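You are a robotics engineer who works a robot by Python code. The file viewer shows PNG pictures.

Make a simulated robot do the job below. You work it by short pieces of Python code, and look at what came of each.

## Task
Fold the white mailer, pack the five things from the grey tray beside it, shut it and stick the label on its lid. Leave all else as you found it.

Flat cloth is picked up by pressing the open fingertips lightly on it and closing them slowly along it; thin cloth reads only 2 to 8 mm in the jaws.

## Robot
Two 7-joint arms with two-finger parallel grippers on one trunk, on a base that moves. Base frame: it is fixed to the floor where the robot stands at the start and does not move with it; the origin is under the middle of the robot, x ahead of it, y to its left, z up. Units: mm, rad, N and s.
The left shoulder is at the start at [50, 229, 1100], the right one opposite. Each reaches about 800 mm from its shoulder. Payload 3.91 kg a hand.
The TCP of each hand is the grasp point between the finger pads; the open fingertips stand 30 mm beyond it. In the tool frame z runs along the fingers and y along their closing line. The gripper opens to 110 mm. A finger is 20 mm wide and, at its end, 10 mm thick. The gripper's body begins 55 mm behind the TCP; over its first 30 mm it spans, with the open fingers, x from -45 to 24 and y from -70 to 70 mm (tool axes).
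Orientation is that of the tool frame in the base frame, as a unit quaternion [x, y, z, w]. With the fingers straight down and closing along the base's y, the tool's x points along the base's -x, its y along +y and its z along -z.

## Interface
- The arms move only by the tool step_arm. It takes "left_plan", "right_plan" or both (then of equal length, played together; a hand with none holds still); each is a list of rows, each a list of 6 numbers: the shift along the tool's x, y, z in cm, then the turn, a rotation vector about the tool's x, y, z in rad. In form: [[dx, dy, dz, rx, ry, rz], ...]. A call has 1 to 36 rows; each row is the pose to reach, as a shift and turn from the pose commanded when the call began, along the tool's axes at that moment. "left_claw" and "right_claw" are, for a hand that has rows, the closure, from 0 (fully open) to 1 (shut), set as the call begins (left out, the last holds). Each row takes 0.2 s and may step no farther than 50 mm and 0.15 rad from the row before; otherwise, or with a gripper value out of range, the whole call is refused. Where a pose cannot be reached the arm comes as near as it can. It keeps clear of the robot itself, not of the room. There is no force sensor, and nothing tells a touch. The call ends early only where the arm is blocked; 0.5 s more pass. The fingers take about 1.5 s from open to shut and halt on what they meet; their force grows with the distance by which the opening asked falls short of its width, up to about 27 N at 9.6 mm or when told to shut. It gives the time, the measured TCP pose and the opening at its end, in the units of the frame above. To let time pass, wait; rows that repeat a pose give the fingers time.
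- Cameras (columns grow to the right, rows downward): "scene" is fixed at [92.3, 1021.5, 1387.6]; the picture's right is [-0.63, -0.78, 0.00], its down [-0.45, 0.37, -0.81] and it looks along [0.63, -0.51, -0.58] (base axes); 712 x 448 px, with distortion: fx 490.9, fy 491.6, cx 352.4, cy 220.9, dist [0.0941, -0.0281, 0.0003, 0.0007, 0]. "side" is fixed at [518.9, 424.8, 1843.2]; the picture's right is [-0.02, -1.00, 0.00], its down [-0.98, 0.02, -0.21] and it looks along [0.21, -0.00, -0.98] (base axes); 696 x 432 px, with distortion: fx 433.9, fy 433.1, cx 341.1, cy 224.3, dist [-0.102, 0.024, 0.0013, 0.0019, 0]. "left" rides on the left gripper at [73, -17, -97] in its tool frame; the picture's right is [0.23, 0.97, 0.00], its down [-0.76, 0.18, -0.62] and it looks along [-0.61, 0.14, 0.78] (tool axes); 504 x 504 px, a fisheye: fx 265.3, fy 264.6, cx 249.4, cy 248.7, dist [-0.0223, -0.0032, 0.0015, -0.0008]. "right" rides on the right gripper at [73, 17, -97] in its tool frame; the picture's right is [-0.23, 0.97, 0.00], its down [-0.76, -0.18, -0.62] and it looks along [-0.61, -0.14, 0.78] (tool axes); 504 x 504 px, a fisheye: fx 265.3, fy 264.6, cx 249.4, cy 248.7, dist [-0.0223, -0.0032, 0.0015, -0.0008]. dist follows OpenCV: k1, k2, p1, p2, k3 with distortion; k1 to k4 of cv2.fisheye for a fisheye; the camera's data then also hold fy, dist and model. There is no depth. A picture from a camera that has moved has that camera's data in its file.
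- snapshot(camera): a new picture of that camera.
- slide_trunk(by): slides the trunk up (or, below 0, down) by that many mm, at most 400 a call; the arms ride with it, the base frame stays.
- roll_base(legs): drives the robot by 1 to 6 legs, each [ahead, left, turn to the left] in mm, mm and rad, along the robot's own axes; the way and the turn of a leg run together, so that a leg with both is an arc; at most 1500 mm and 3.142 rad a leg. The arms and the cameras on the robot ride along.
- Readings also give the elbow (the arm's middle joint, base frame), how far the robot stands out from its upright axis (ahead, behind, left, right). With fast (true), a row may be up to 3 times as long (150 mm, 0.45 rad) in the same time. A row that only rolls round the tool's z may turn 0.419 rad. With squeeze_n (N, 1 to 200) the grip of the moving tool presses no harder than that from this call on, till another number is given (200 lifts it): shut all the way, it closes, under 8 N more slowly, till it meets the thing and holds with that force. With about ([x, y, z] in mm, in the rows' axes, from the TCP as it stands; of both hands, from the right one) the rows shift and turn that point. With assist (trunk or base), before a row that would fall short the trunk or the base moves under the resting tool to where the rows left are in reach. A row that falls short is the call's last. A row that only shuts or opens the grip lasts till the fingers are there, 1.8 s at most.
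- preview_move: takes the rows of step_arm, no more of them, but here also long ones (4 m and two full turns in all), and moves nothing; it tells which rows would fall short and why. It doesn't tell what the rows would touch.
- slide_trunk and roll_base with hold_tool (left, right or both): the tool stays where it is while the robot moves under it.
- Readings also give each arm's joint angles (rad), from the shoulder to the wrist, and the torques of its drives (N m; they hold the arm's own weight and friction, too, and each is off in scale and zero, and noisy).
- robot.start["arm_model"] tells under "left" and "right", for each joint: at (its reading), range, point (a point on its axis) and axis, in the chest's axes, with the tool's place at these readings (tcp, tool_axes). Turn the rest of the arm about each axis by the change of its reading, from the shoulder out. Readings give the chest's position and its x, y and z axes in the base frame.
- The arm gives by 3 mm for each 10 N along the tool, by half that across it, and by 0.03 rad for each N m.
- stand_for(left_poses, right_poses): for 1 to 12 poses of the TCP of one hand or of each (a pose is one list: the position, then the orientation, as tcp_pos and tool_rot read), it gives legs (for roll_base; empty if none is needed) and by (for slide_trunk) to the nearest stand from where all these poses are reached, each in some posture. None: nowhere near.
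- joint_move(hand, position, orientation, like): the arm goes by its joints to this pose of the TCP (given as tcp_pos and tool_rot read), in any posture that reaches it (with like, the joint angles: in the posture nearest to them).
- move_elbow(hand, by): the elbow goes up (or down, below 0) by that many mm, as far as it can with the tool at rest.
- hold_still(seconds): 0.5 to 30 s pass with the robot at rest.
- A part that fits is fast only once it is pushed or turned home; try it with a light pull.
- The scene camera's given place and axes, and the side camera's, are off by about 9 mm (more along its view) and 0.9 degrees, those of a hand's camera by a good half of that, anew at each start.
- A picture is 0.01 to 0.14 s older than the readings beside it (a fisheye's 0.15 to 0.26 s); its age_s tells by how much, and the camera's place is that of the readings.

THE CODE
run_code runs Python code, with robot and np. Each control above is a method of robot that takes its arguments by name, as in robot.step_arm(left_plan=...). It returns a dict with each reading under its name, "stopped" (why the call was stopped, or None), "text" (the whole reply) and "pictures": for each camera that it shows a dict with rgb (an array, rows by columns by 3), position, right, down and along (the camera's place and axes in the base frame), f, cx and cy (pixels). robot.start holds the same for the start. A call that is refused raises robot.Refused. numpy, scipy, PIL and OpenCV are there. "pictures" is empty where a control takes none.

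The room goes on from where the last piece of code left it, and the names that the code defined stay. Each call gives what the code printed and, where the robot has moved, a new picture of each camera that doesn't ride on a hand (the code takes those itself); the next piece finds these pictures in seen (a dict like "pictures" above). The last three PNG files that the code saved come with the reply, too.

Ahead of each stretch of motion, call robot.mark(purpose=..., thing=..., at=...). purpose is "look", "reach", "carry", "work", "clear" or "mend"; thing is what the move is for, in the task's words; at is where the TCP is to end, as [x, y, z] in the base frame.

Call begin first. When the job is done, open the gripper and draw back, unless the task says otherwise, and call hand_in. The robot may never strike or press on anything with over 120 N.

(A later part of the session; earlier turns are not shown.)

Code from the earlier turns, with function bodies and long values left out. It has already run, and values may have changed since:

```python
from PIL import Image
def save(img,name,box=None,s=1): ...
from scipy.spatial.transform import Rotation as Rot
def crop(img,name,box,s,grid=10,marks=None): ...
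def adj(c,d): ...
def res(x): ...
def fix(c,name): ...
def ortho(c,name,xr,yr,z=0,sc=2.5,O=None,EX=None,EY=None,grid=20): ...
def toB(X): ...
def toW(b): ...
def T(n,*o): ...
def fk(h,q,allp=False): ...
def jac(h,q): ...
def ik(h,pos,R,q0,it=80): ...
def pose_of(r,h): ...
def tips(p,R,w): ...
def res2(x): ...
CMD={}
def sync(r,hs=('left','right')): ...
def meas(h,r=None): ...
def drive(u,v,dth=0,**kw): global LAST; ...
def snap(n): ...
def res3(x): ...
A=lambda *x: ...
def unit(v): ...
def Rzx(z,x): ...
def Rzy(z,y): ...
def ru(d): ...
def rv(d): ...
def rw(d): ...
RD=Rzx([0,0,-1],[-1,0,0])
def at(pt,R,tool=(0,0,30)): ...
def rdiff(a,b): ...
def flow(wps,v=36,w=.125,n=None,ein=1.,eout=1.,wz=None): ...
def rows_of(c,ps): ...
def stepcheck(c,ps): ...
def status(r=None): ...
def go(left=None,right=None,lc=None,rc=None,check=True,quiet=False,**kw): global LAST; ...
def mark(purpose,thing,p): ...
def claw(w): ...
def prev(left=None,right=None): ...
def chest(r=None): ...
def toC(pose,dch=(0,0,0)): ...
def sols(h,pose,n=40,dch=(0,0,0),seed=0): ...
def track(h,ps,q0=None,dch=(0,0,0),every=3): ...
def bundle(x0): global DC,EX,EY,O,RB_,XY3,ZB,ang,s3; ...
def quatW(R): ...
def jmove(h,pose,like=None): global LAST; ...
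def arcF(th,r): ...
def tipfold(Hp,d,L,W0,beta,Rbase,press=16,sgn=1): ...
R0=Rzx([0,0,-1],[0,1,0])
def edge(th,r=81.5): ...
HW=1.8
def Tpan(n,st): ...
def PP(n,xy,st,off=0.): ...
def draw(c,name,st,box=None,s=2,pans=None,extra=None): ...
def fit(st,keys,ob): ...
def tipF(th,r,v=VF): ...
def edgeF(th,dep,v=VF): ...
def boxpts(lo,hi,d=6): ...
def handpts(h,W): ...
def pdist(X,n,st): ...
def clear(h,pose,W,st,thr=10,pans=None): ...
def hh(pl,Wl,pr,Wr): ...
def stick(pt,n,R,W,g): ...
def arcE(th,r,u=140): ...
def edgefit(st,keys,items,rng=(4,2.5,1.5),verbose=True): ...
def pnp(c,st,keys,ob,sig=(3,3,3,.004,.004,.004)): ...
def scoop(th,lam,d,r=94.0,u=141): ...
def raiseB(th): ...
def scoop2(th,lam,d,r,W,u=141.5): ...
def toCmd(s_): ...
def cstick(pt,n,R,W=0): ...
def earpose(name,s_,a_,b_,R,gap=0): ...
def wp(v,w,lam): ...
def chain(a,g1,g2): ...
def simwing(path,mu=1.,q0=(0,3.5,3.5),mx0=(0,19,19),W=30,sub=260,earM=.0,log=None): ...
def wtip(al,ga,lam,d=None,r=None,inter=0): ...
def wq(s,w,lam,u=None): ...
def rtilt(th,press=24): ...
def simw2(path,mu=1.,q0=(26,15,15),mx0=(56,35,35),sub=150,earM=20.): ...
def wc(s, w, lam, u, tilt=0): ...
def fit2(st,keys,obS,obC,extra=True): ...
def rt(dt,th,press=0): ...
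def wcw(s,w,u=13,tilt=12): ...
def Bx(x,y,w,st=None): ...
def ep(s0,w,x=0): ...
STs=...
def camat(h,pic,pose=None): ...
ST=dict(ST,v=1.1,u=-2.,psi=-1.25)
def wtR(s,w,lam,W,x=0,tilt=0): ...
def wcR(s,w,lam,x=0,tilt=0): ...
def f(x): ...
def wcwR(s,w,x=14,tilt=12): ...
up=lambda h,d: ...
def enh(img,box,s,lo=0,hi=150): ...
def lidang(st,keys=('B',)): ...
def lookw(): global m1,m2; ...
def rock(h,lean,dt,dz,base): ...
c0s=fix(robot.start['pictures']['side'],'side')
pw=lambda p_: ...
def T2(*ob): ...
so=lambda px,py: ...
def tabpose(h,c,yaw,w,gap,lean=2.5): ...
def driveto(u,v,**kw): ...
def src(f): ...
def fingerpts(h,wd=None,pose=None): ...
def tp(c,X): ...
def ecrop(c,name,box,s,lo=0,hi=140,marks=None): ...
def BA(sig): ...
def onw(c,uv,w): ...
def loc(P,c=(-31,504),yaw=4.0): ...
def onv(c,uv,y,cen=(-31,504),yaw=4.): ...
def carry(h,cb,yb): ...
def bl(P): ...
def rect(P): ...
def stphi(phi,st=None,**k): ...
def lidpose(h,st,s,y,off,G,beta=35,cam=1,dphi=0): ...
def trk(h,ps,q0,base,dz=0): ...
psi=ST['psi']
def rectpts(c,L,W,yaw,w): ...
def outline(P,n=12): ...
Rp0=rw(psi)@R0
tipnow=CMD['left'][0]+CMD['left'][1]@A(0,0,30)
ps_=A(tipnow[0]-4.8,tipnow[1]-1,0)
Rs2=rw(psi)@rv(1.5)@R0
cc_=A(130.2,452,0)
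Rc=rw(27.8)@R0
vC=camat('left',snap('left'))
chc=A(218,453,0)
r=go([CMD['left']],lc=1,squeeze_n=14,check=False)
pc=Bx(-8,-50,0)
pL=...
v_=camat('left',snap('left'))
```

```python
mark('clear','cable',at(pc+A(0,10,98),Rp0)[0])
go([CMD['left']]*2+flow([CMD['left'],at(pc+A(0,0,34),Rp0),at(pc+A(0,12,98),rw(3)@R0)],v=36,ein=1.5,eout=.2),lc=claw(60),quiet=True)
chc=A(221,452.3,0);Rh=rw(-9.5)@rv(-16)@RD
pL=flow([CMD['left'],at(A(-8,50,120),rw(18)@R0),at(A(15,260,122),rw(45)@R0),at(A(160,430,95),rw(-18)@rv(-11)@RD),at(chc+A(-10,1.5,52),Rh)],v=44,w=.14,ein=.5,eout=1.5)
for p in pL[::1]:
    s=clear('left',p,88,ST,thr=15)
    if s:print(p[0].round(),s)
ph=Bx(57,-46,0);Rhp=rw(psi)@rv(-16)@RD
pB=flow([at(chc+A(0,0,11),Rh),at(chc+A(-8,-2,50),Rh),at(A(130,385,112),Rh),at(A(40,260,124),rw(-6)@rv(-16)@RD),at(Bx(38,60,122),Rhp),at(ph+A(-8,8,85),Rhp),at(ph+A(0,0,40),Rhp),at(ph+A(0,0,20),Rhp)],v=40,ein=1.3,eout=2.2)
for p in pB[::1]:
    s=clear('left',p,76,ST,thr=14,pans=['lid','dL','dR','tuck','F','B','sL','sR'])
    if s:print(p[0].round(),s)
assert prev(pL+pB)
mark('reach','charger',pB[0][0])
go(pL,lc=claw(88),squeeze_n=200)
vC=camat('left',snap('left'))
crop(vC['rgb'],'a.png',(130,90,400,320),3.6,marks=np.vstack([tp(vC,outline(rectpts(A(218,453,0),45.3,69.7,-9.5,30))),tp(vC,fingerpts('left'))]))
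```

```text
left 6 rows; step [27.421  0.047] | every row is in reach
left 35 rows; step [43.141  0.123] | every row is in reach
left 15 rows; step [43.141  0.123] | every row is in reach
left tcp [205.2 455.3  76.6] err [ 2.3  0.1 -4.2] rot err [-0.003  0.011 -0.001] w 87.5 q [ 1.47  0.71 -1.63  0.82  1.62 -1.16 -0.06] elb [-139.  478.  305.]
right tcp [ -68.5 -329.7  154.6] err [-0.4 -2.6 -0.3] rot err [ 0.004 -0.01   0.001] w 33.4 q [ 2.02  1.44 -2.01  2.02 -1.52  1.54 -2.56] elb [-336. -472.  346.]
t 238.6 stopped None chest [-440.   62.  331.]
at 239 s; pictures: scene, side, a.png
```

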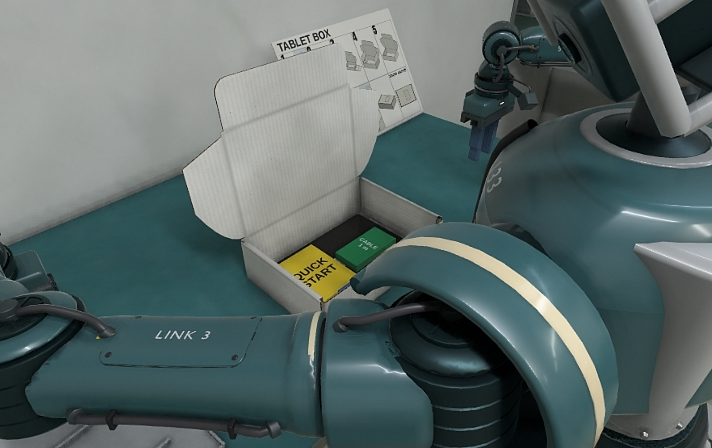

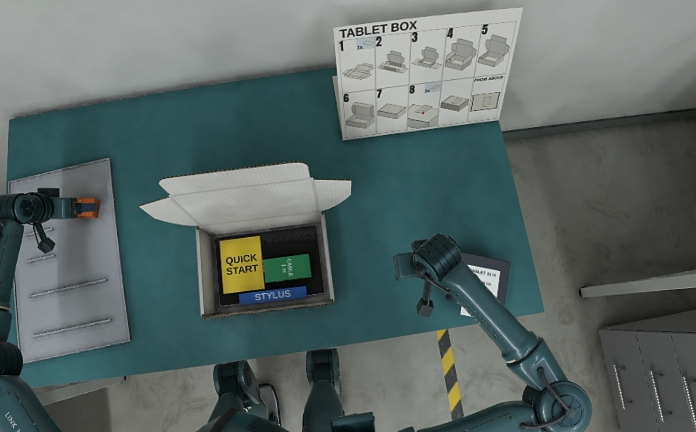

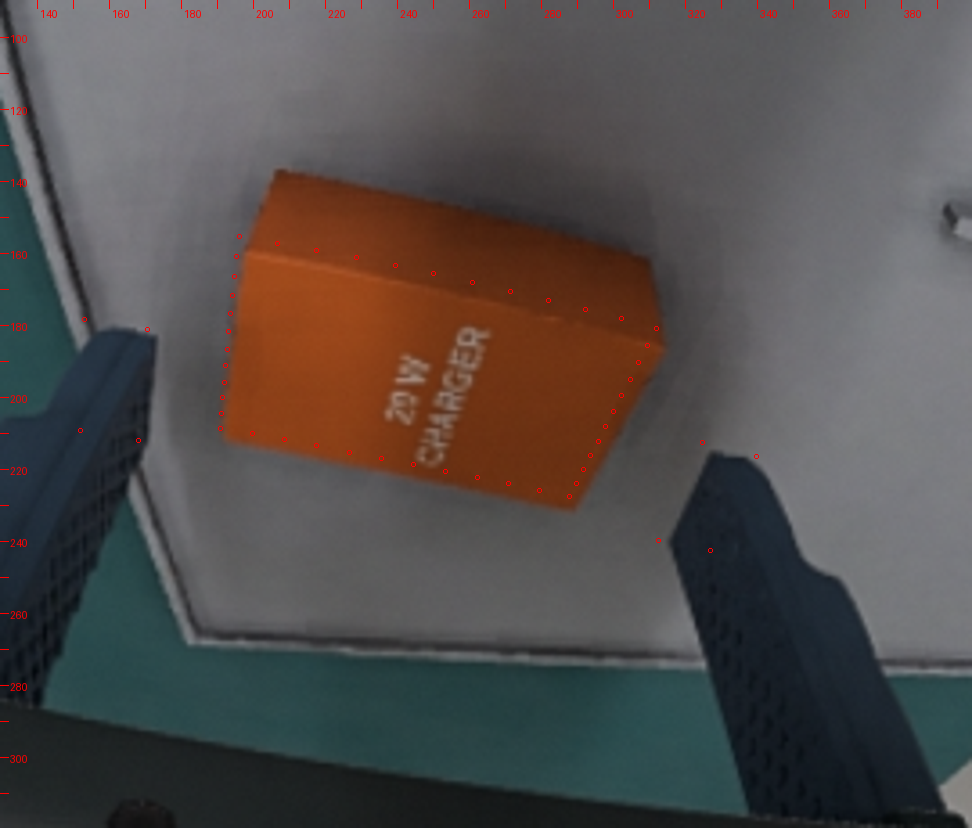

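```python
go(flow([CMD['left'],at(chc+A(1,0,13),Rh)],v=18,eout=1.5),quiet=True)
r=go([CMD['left']],lc=1,squeeze_n=14,check=False)
assert 63<r['left_width']<74
pB=flow([CMD['left'],at(chc+A(-8,-2,52),Rh),at(A(130,385,114),Rh),at(A(40,260,126),rw(-6)@rv(-16)@RD),at(Bx(38,60,124),Rhp),at(ph+A(-6,8,85),Rhp),at(ph+A(0,0,42),Rhp),at(ph+A(0,0,21.5),Rhp)],v=40,ein=1.3,eout=2.2)
mark('carry','charger',pB[-1][0])
go(pB)
v_=camat('left',snap('left'));save(v_['rgb'],'a.png',s=2)
```

```text
left 4 rows; step [16.513  0.   ] | every row is in reach
left tcp [213.4 452.1  39.6] err [-0.4 -1.5 -2.2] rot err [-0.001  0.011 -0.003] w 69.6 q [ 1.39  0.63 -1.6   0.68  1.62 -1.1  -0.13] elb [-130.  455.  283.]
right tcp [ -68.6 -329.6  154.6] err [-0.5 -2.5 -0.3] rot err [ 0.004 -0.008  0.001] w 33.4 q [ 2.02  1.44 -2.01  2.02 -1.52  1.54 -2.56] elb [-336. -472.  346.]
t 241.1 stopped None chest [-440.   62.  331.]
left 20 rows; step [39.598  0.021] | every row is in reach
left tcp [ 46.6 -46.5  48.3] err [ 0.9 -0.6 -2. ] rot err [ 0.002  0.004 -0.002] w 69.6 q [ 1.46 -0.1  -1.76  1.25  1.25 -1.31  1.4 ] elb [-84. 241. 291.]
right tcp [ -68.5 -329.7  154.4] err [-0.4 -2.6 -0.5] rot err [ 0.004 -0.008  0.001] w 33.4 q [ 2.03  1.44 -2.01  2.02 -1.52  1.54 -2.56] elb [-336. -472.  346.]
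t 245.4 stopped None chest [-439.   63.  330.]
at 245 s; pictures: scene, side, a.png
```

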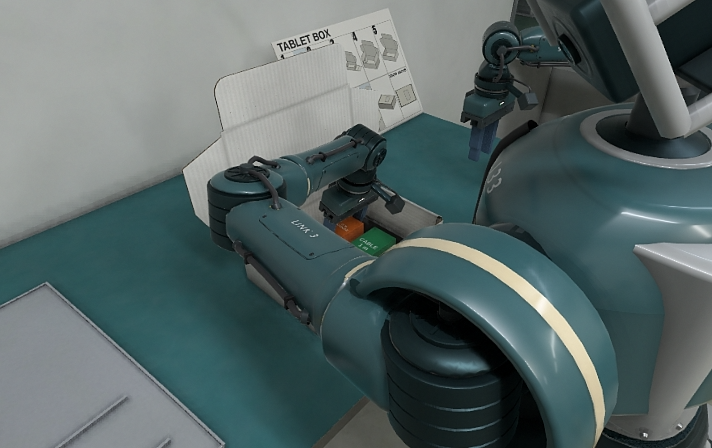

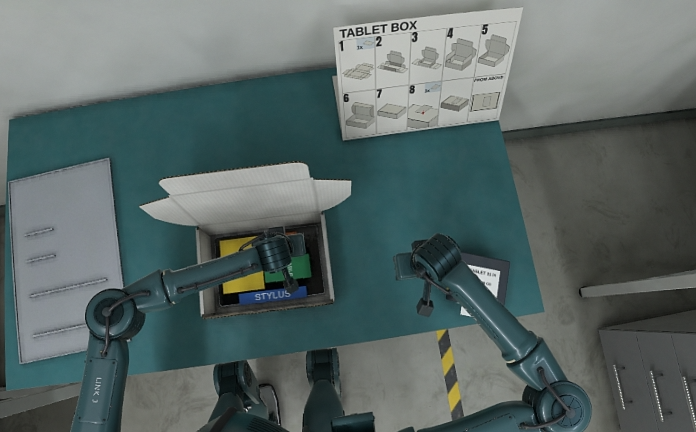

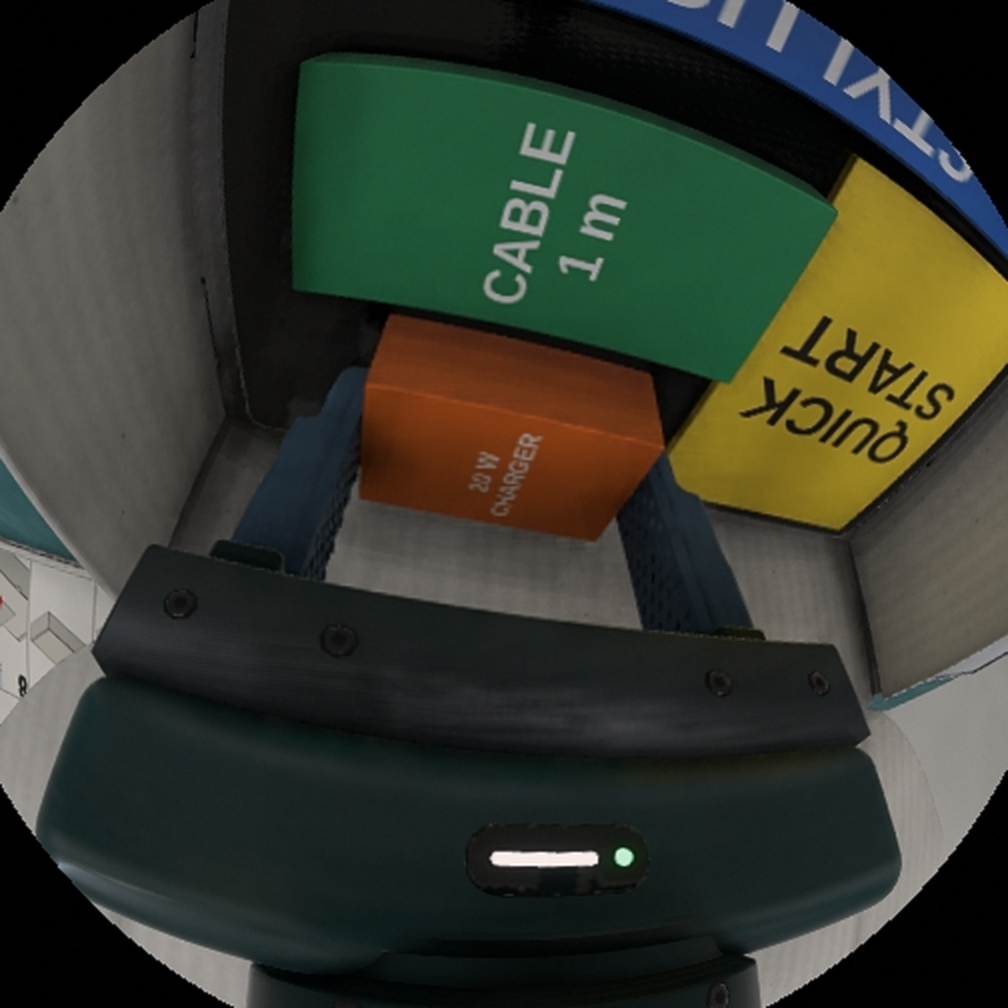

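```python
cs=fix(snap('side'),'side');cc=fix(snap('scene'),'scene')
print(STs)
s0=dict(ST,v=ST['v']-2.3)
items=[(cs,'tuck',(455,-110),(455,110)),(cc,'tuck',(455,-110),(455,110)),(cc,'tuck',(380,132.5),(436,132.5)),(cs,'tuck',(380,132.5),(436,132.5)),(cc,'dL',(270,211.3),(340,211.3)),(cc,'dL',(346,206),(368,143)),(cs,'dL',(346,206),(368,143)),(cs,'dL',(270,211.3),(340,211.3)),(cs,'dR',(346,-206),(368,-143)),(cs,'dR',(270,-211.3),(340,-211.3)),
 (cs,'F',(-181.5,-130),(-181.5,-30)),(cs,'sR',(-90,-233),(60,-233))]
s1=edgefit(s0,['u','v','psi','lid'],items,rng=(3,2,1.5))
draw(cs,'a.png',s1,box=(120,140,370,330),s=4.5,pans=['lid','tuck','dL','dR','F','B','sL','sR'])
draw(cc,'b.png',s1,box=(160,30,460,320),s=3.6,pans=['lid','tuck','dL','dR','F','B','sL','sR'])
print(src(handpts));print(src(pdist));print(HW)
```

```text
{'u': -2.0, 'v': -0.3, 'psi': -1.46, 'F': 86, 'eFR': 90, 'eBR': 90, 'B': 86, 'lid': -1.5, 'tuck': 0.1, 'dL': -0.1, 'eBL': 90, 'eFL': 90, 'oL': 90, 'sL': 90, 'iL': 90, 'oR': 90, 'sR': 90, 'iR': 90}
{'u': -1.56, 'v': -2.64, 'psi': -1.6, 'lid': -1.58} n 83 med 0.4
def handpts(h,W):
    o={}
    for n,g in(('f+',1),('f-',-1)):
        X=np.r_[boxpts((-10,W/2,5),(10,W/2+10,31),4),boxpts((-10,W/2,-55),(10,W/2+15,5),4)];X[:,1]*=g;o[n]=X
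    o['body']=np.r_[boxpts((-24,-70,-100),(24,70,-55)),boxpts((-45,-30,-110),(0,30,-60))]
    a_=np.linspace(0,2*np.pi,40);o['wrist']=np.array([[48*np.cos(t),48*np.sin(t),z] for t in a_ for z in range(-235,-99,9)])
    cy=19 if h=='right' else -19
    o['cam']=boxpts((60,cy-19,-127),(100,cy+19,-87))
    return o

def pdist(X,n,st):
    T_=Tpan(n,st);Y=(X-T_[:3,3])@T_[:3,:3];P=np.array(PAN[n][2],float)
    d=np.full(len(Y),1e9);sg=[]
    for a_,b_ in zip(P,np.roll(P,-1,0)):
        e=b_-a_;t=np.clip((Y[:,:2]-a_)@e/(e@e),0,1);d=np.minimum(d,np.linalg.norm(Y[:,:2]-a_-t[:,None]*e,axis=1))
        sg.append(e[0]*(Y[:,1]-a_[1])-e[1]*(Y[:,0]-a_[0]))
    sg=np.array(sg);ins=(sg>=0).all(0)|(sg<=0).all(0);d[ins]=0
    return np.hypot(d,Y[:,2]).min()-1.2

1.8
at 245 s; pictures: a.png, b.png
```

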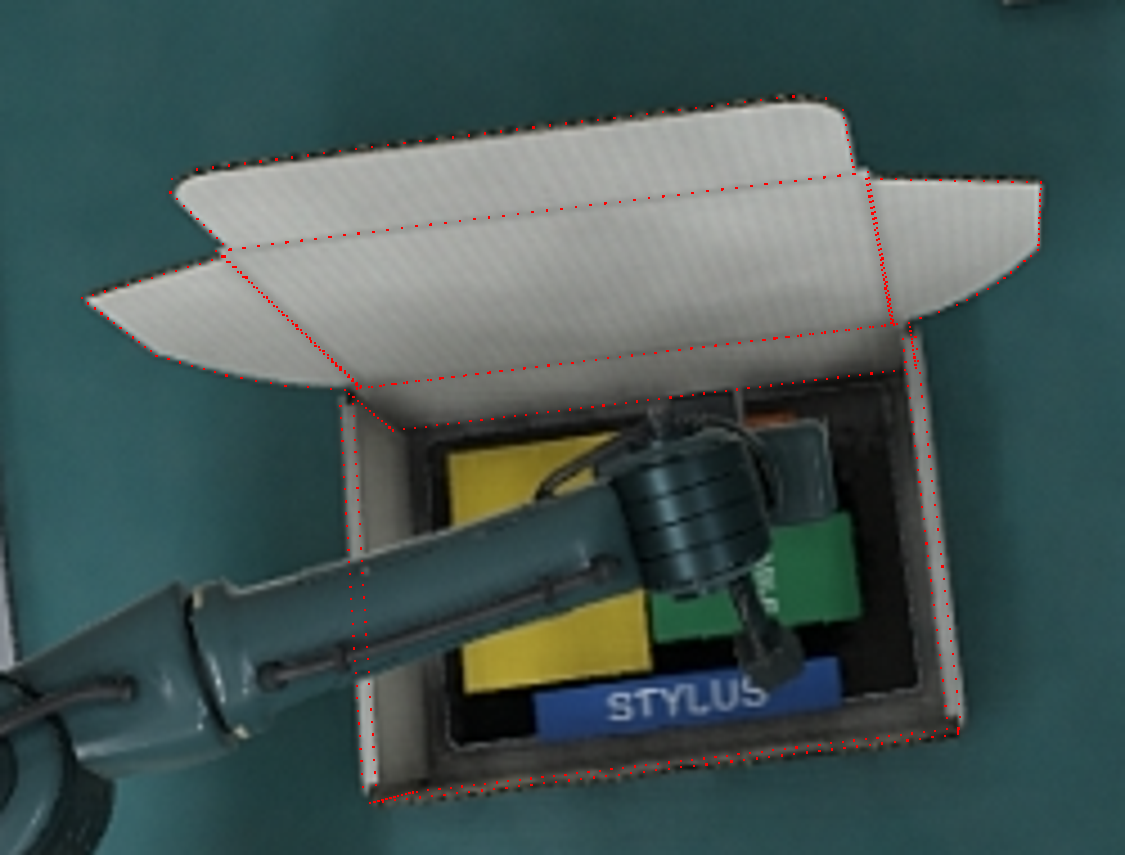

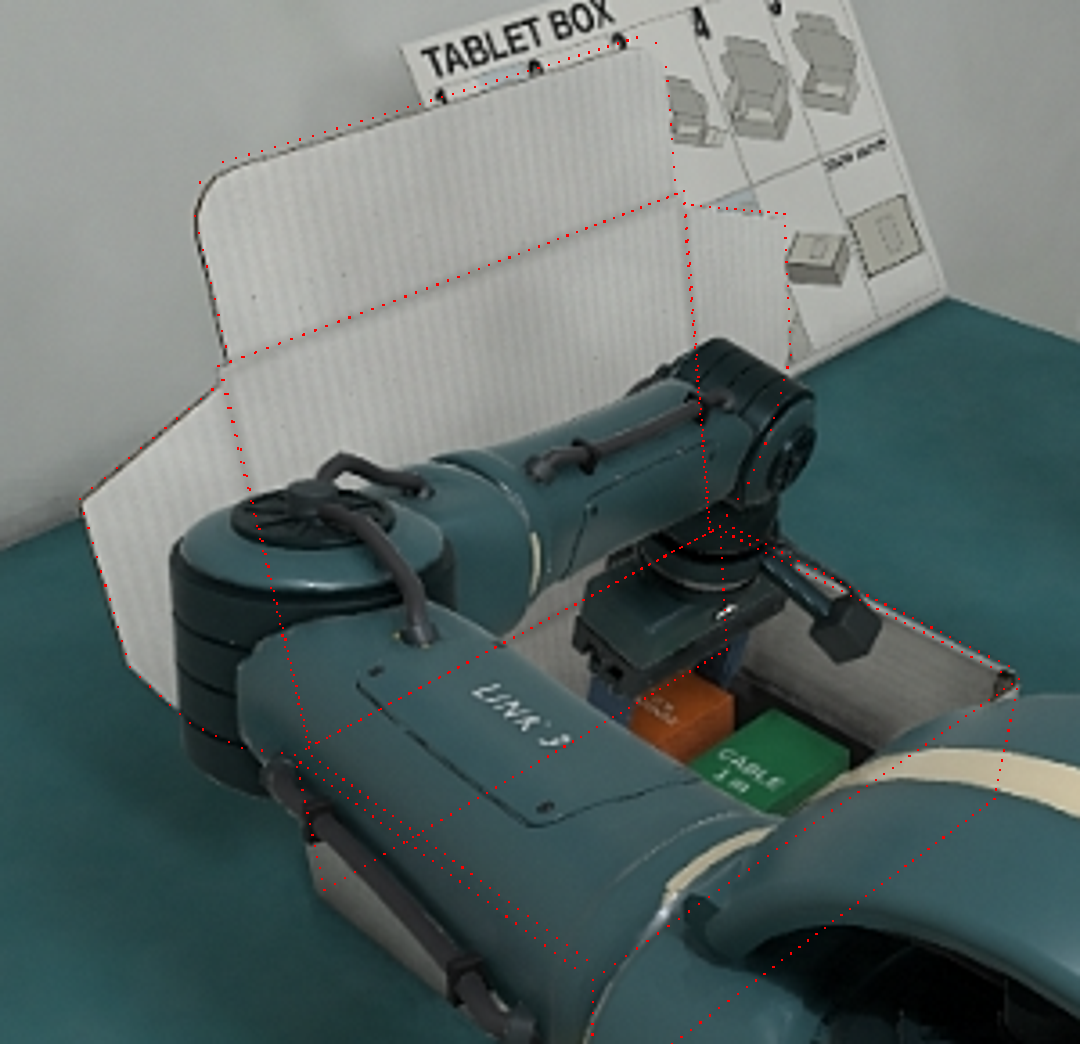

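```python
ST.update(u=-1.8,v=0.,psi=-1.45,lid=-1.6)
vD=camat('right',snap('right'));save(vD['rgb'],'a.png',s=2)
ecrop(c0s,'b.png',(435,240,525,330),10,hi=230)
ecrop(vD,'c.png',(0,60,170,300),5,hi=200)
```

```text
at 245 s; pictures: a.png, b.png, c.png
```

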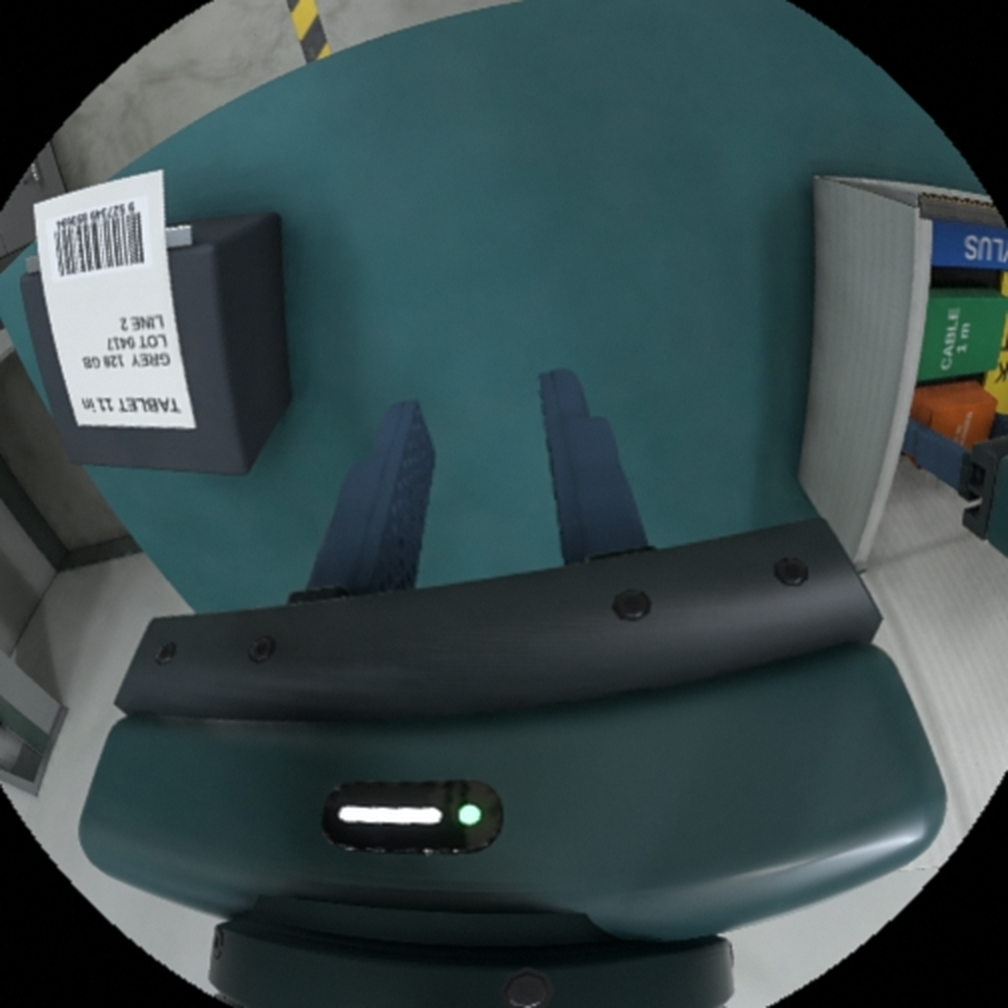

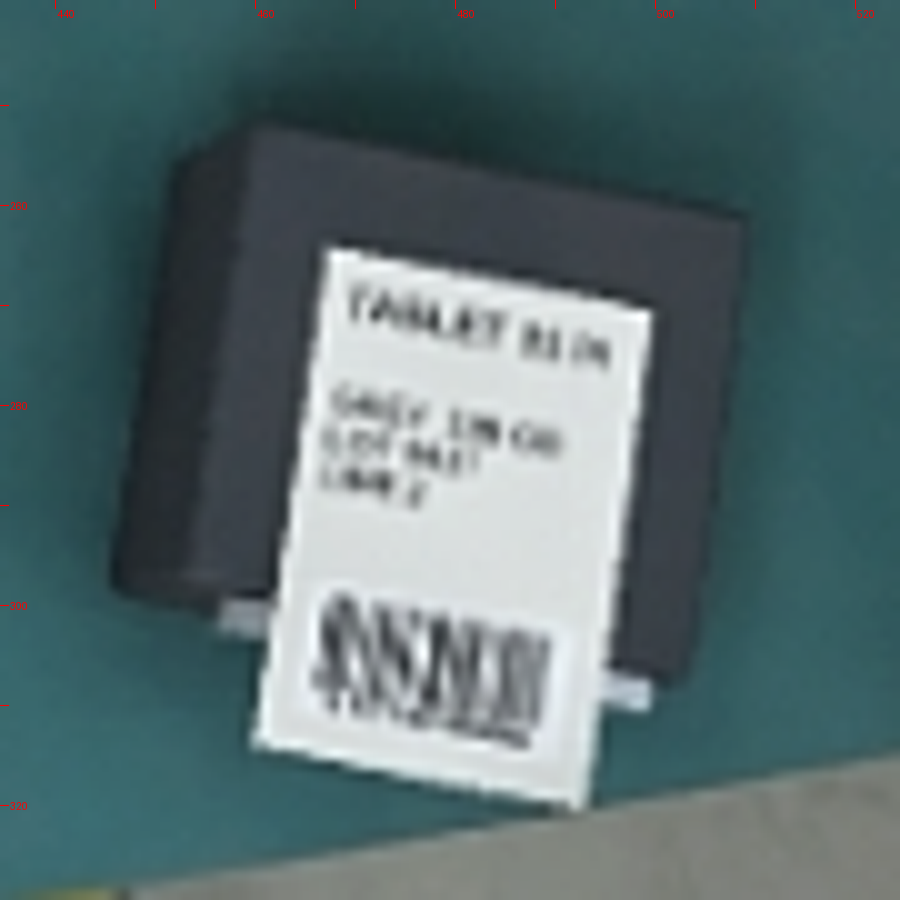

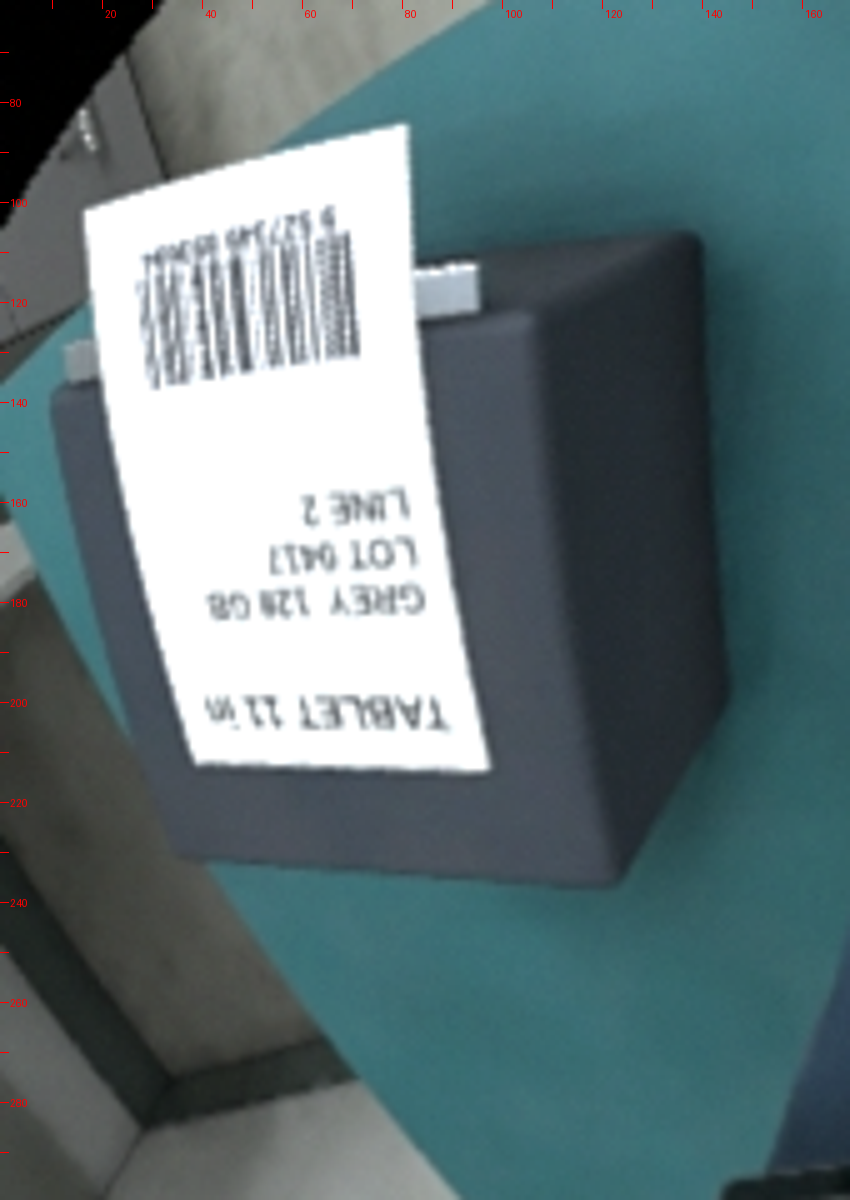

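```python
G=52
def LP(h,s,y,off,G=52,st=None,beta=35): return lidpose(h,st or ST,s,y,off,G,beta=beta,cam=-1)
def blend(Ra,Rb,t): return Rot.from_rotvec(t*Rot.from_matrix(Rb@Ra.T).as_rotvec()).as_matrix()@Ra
relL=[CMD['left']]*2+flow([CMD['left'],at(ph+A(-3,0,42),Rhp),at(ph+A(-18,14,100),rw(-5)@rv(-12)@RD)],v=36,ein=1.5,eout=.2)
RL=LP('left',95,204,-16)[1];RR=LP('right',95,204,-16)[1]
print(rdiff(relL[-1][1],RL),rdiff(CMD['right'][1],RR))
a0=relL[-1]
apL=flow([a0,at(A(15,70,150),blend(a0[1],RL,.3)),at(A(15,200,185),blend(a0[1],RL,.72)),LP('left',102,242,42),LP('left',96,236,-10),LP('left',95,204,-16)],v=44,w=.14,ein=.5,eout=1.5)
apR=flow([CMD['right'],at(A(20,-285,165),blend(CMD['right'][1],RR,.55)),LP('right',97,243,0),LP('right',95,226,-14),LP('right',95,204,-16)],n=len(apL),ein=1.5,eout=1.5)
for h,pp in(('left',apL),('right',apR)):
    for i,p in enumerate(pp):
        s=clear(h,p,60 if i<6 else 52,ST,thr=13)
        if s:print(h,i,p[0].round(),s)
FO=[(95,204,-16),(95,201,-4),(95,195.8,8.6),(96,183.5,24),(100,169,35),(122,145,42),(140,130,41),(150,118,35.5)]
fL=flow([LP('left',*x) for x in FO],v=14)
fR=flow([LP('right',*x) for x in FO[:5]+[(120,145,42),(132,131,42)]],v=14)
def theta(h,pose,G,st):
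    """dust flap angle and radius of touch set by the finger on the lid's inner side"""
    g=1 if h=='left' else -1;T_=Tpan('lid',st);best=None
    for sg in(1,-1):
        X=np.array([[x,sg*(G/2+y),z] for x in(-10,10) for y,z in((0,30),(6,30),(8.8,28.8),(10,26),(14.5,5))])@pose[1].T+pose[0];Y=(X-T_[:3,3])@T_[:3,:3]
        if best is None or Y[:,2].mean()>best[:,2].mean():best=Y
    r=np.hypot(g*best[:,1]-137,best[:,2]);a=np.degrees(np.arctan2(best[:,2],g*best[:,1]-137)+1.5/r);a[r>76]=-99;i=a.argmax();return a[i].round(),r[i].round(),(best[i,0]-182.5).round()
for p in fL: 
    th=theta('left',p,52,ST);print(th,clear('left',p,52,dict(ST,dL=max(0,th[0])),thr=9))
print('R',[theta('right',p,52,ST) for p in fR])
print(theta('left',fL[-1],22,ST))
swL=flow([LP('left',150,118,35.5,st=stphi(p)) for p in(95.6,80,65,50,35,16)]);swR=flow([LP('right',132,131,42,st=stphi(p)) for p in(95.6,80,65,50)])
prev(relL+apL+fL+[fL[-1]]*len(fR)+swL,[CMD['right']]*len(relL)+apR+[apR[-1]]*len(fL)+fR+swR)
```

```text
1.9750170319856555 1.8272742950924143
left 16 [161. 237. 193.] f+:dL 4
left 17 [162. 225. 193.] f+:dL 5
right 16 [ 149. -243.  193.] f-:dR 4
right 17 [ 150. -232.  193.] f-:dR 5
(np.float64(1.0), np.float64(63.0), np.float64(105.0)) f+:dL 0
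(np.float64(12.0), np.float64(61.0), np.float64(105.0)) f+:dL -1
(np.float64(24.0), np.float64(58.0), np.float64(106.0)) f+:dL -1
(np.float64(38.0), np.float64(53.0), np.float64(105.0)) f+:dL -1
(np.float64(51.0), np.float64(52.0), np.float64(107.0)) f+:dL -0
(np.float64(64.0), np.float64(51.0), np.float64(111.0)) f+:dL -0
(np.float64(76.0), np.float64(48.0), np.float64(118.0)) f+:dL -1
(np.float64(86.0), np.float64(48.0), np.float64(128.0)) f+:dL -1
(np.float64(97.0), np.float64(42.0), np.float64(137.0)) f+:dL -0, f-:lid 9, f-:dL 9
(np.float64(108.0), np.float64(43.0), np.float64(147.0)) f+:dL -0
(np.float64(121.0), np.float64(43.0), np.float64(155.0)) f+:dL -0
(np.float64(127.0), np.float64(43.0), np.float64(158.0)) f+:dL -0
R [(np.float64(1.0), np.float64(63.0), np.float64(105.0)), (np.float64(13.0), np.float64(61.0), np.float64(105.0)), (np.float64(25.0), np.float64(58.0), np.float64(106.0)), (np.float64(39.0), np.float64(53.0), np.float64(105.0)), (np.float64(52.0), np.float64(52.0), np.float64(107.0)), (np.float64(66.0), np.float64(51.0), np.float64(112.0)), (np.float64(77.0), np.float64(48.0), np.float64(119.0)), (np.float64(89.0), np.float64(48.0), np.float64(128.0)), (np.float64(102.0), np.float64(43.0), np.float64(137.0)), (np.float64(108.0), np.float64(44.0), np.float64(140.0))]
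(np.float64(143.0), np.float64(32.0), np.float64(158.0))
left 59 rows; step [42.45   0.135] | right 59 rows; step [34.635  0.126] | every row is in reach
at 245 s; pictures: scene, side
```

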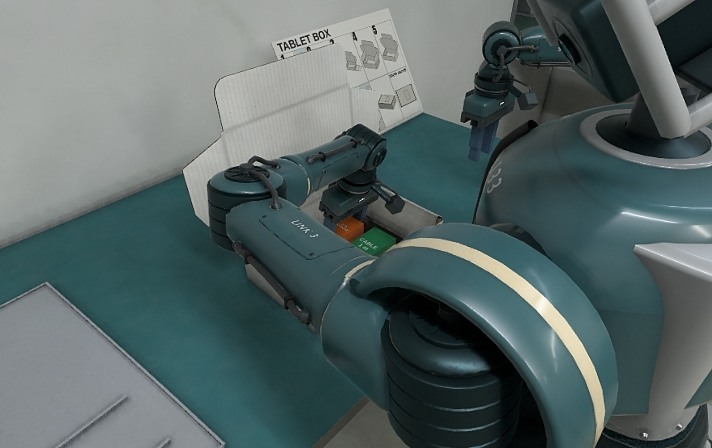

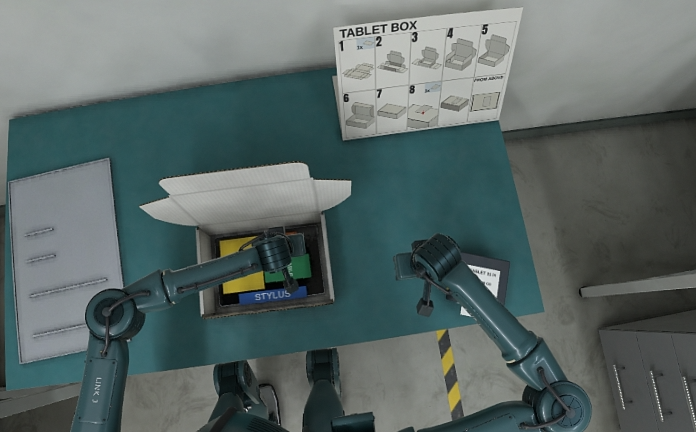

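```python
mark('clear','charger',relL[-1][0])
go(relL,lc=claw(77),quiet=True)
apL=flow([CMD['left'],at(A(15,70,150),blend(a0[1],RL,.3)),at(A(15,200,185),blend(a0[1],RL,.72)),LP('left',102,242,42),LP('left',96,236,-12),LP('left',95,204,-18)],v=44,w=.14,ein=.5,eout=1.5)
apR=flow([CMD['right'],at(A(20,-285,165),blend(CMD['right'][1],RR,.55)),LP('right',97,243,0),LP('right',95,226,-16),LP('right',95,204,-18)],n=len(apL),ein=1.5,eout=1.5)
mark('reach','mailer dust flaps',apL[-1][0])
go(apL,apR,lc=claw(52),rc=claw(52),squeeze_n=200)
def both(st,name='a.png',pans=('lid','tuck','dL','dR','F','sL','sR'),s=1.8):
    global vl,vr
    vl=camat('left',snap('left'));vr=camat('right',snap('right'))
    draw(vl,'t1.jpg',st,s=s,pans=list(pans));draw(vr,'t2.jpg',st,s=s,pans=list(pans))
    save(np.hstack([np.array(Image.open(f)) for f in('t1.jpg','t2.jpg')]),name)
both(ST)
```

```text
left 6 rows; step [27.372  0.062] | every row is in reach
left 18 rows; step [42.59   0.136] | right 18 rows; step [35.278  0.126] | every row is in reach
left tcp [164.4 223.6 189. ] err [ 0.9 -0.9 -3.5] rot err [-0.003  0.005  0.001] w 51.7 q [ 1.4   0.54 -1.26  0.81  2.27 -1.48  1.82] elb [-116.  432.  285.]
right tcp [ 152.1 -233.4  194.4] err [ 0.2 -0.9  1.9] rot err [ 0.007 -0.007  0.004] w 51.7 q [ 1.64  0.68 -1.93  0.63 -0.32  1.59 -1.65] elb [-135. -348.  338.]
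t 252.3 stopped None chest [-440.   60.  327.]
at 252 s; pictures: scene, side, a.png
```

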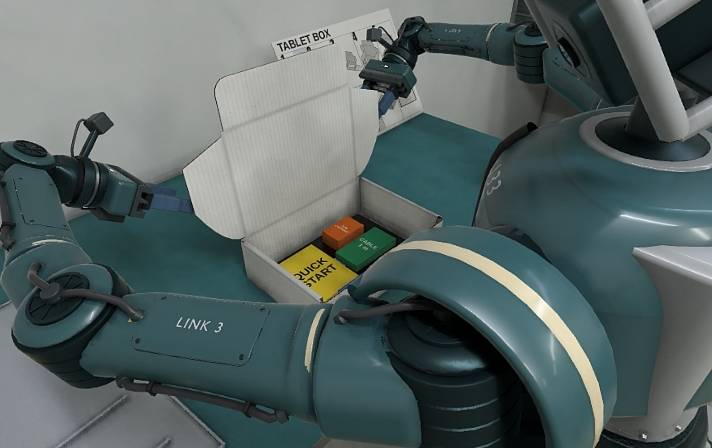

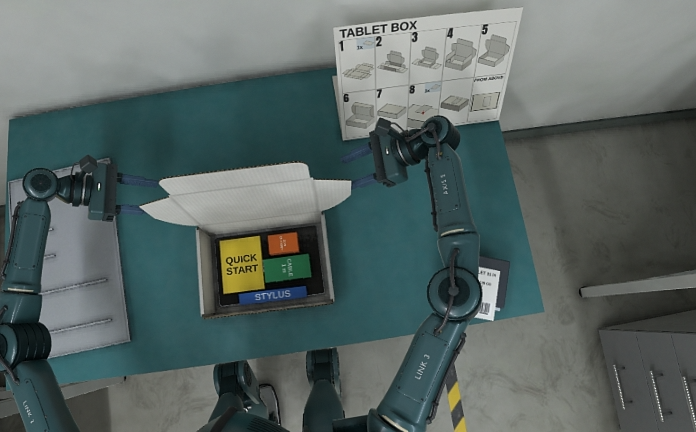

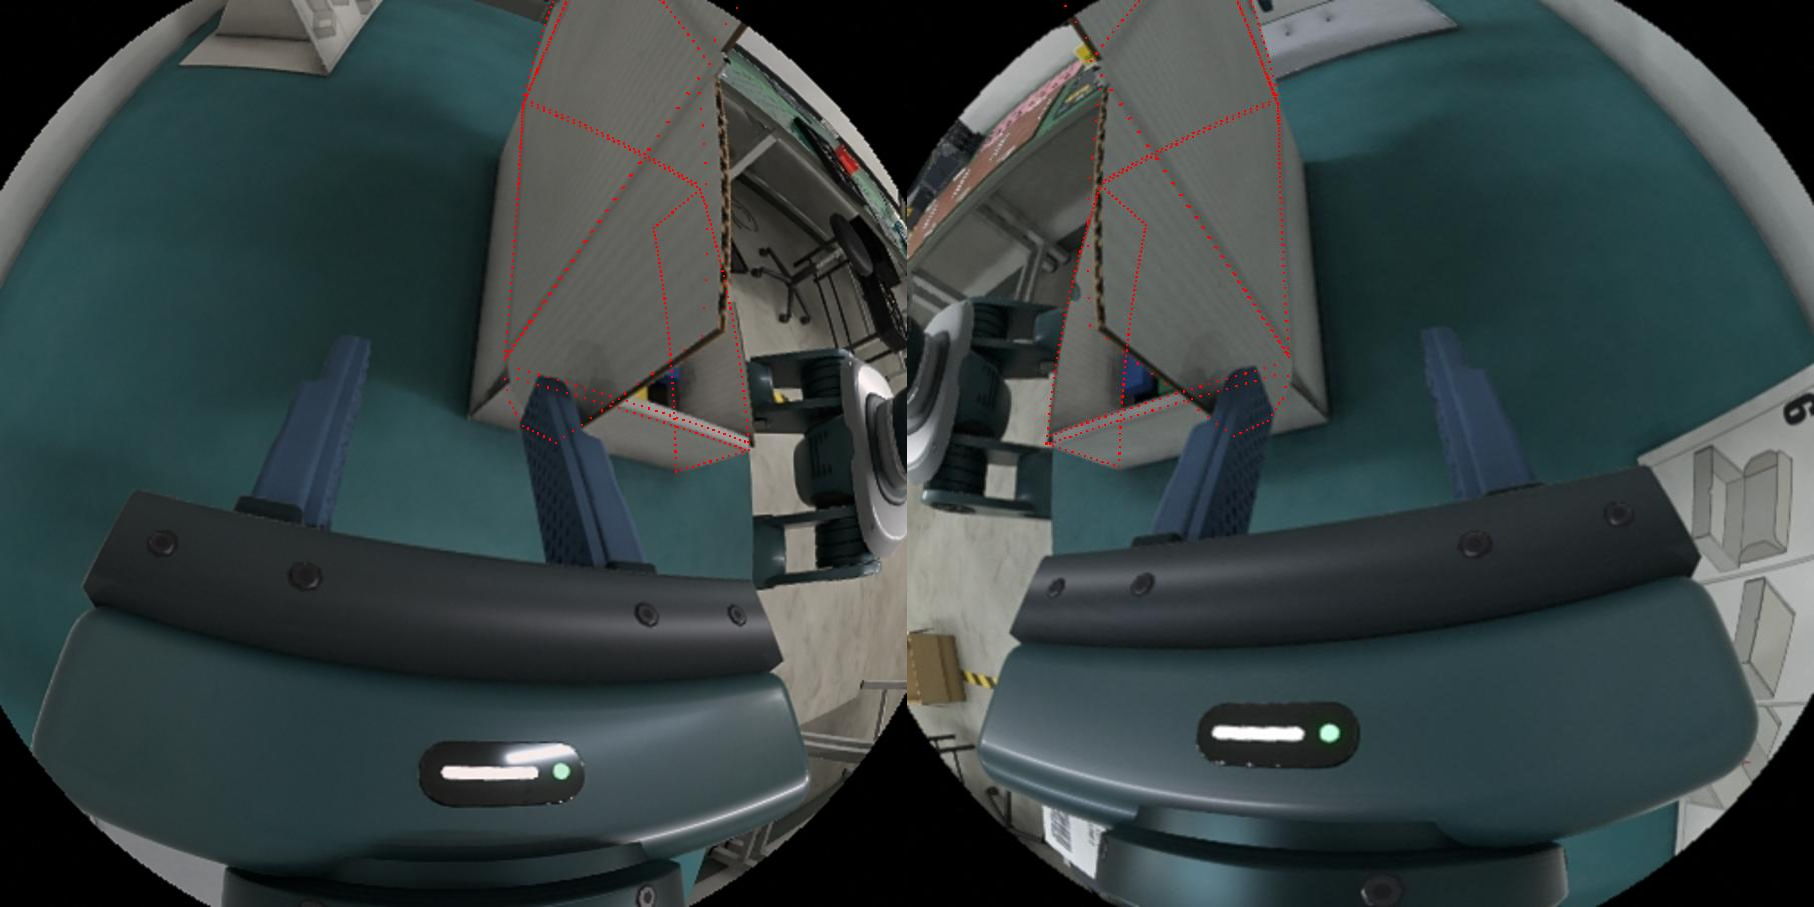

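```python
f1=flow([CMD['left']]+[LP('left',*x) for x in[(95,201,-4),(95,195.5,8.6),(96,182.5,23.5),(98,172,31.5)]],v=14,ein=.8,eout=.5)
mark('work','left dust flap',fL[-1][0])
go(f1)
print(theta('left',CMD['left'],52,ST))
def fitlid(st,keys=('lid',),rng=(12,5,2,1.5)):
    global cs,cc
    cs=fix(snap('side'),'side');cc=fix(snap('scene'),'scene')
    return edgefit(dict(st,v=st['v']-2.3),list(keys),[(cs,'tuck',(455,-110),(455,110))],rng=rng)
s1=fitlid(ST)
both(dict(ST,lid=s1['lid'],dL=theta('left',CMD['left'],52,dict(ST,lid=s1['lid']))[0]))
```

```text
left 6 rows; step [11.339  0.   ] | every row is in reach
left tcp [114.8 195.  197.5] err [ 1.1  1.3 -2.8] rot err [-0.003  0.004 -0.001] w 51.1 q [ 1.36  0.7  -1.28  1.23  2.27 -1.3   2.  ] elb [-144.  475.  285.]
right tcp [ 152.3 -233.9  193. ] err [ 0.3 -1.4  0.5] rot err [ 0.005 -0.009  0.005] w 51.7 q [ 1.64  0.67 -1.93  0.63 -0.32  1.59 -1.65] elb [-137. -346.  337.]
t 254.0 stopped None chest [-440.   60.  327.]
(np.float64(55.0), np.float64(50.0), np.float64(107.0))
numpy/_core/fromnumeric.py:3860: RuntimeWarning: Mean of empty slice.
  return _methods._mean(a, axis=axis, dtype=dtype,
numpy/_core/_methods.py:144: RuntimeWarning: invalid value encountered in scalar divide
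  ret = ret.dtype.type(ret / rcount)
{'lid': -1.6} n 0 med nan
at 254 s; pictures: scene, side, a.png
```

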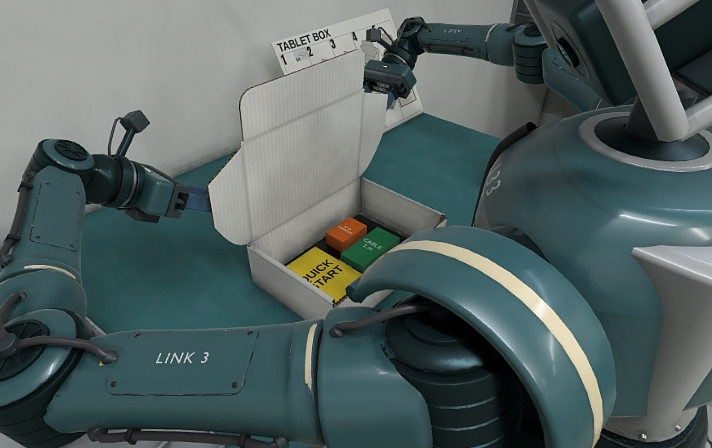

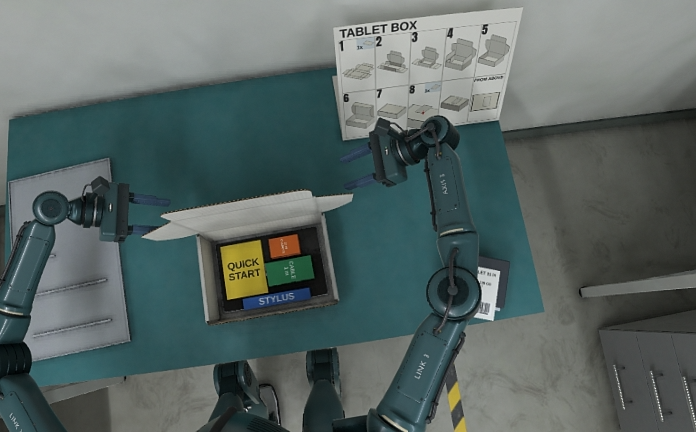

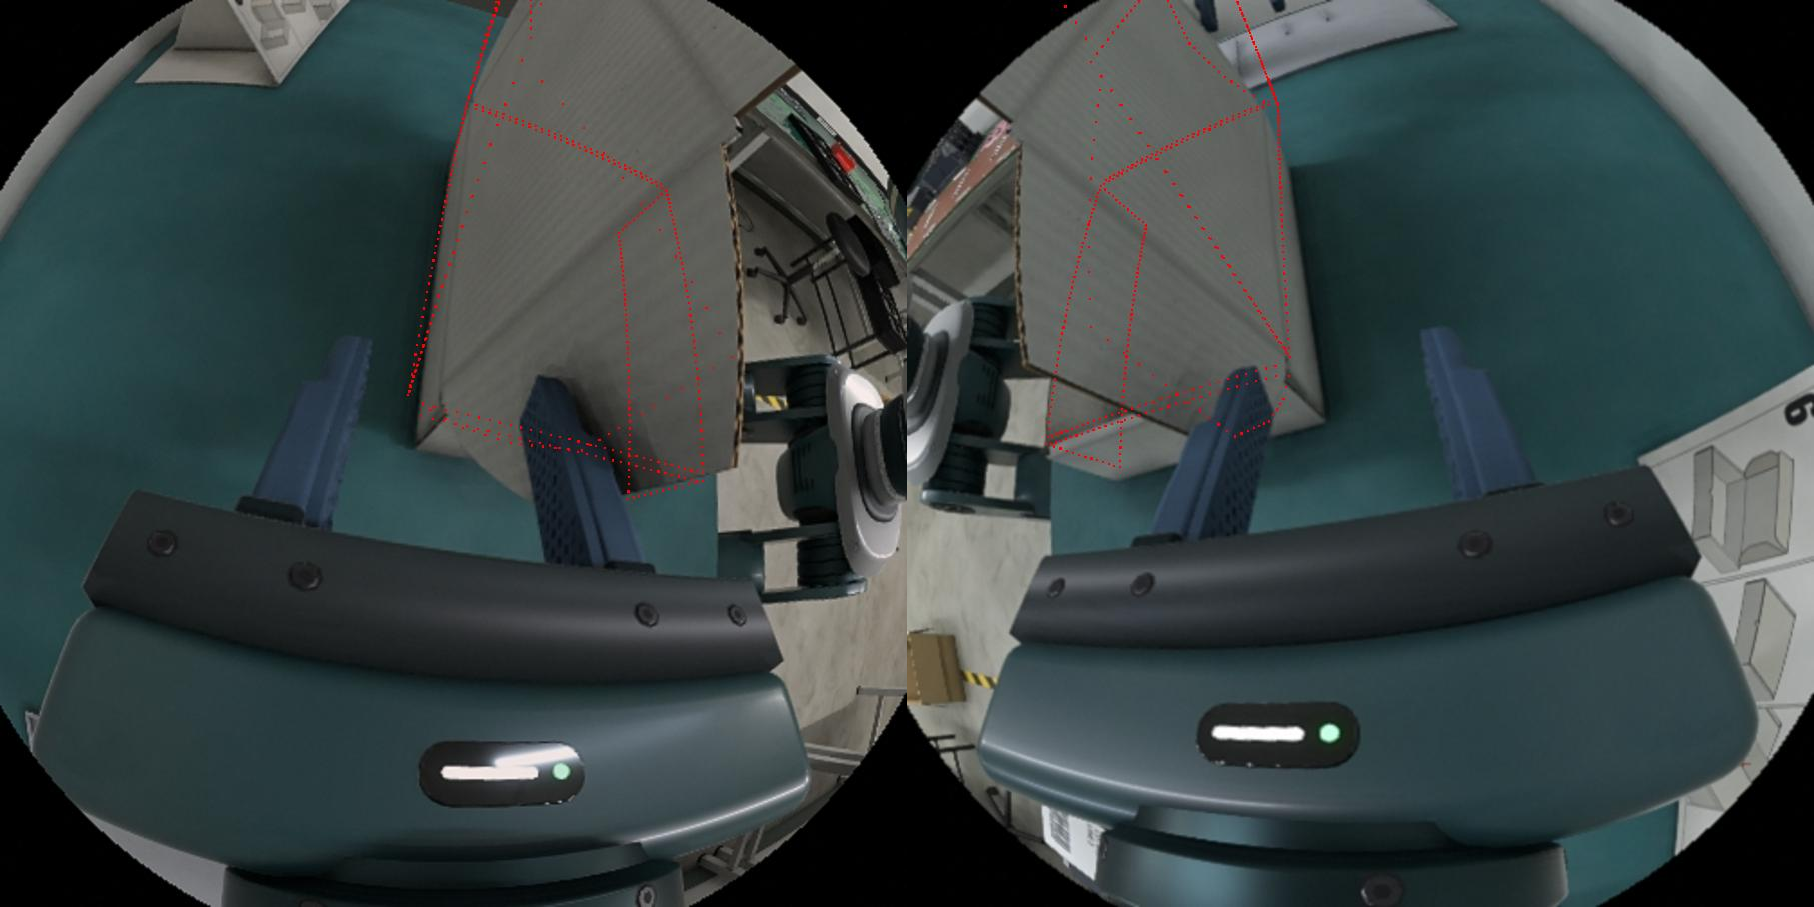

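```python
ecrop(cs,'a.png',(130,170,370,340),4.5,hi=210)
ecrop(cc,'b.png',(190,35,460,320),3.6,hi=230)
```

```text
at 254 s; pictures: a.png, b.png
```

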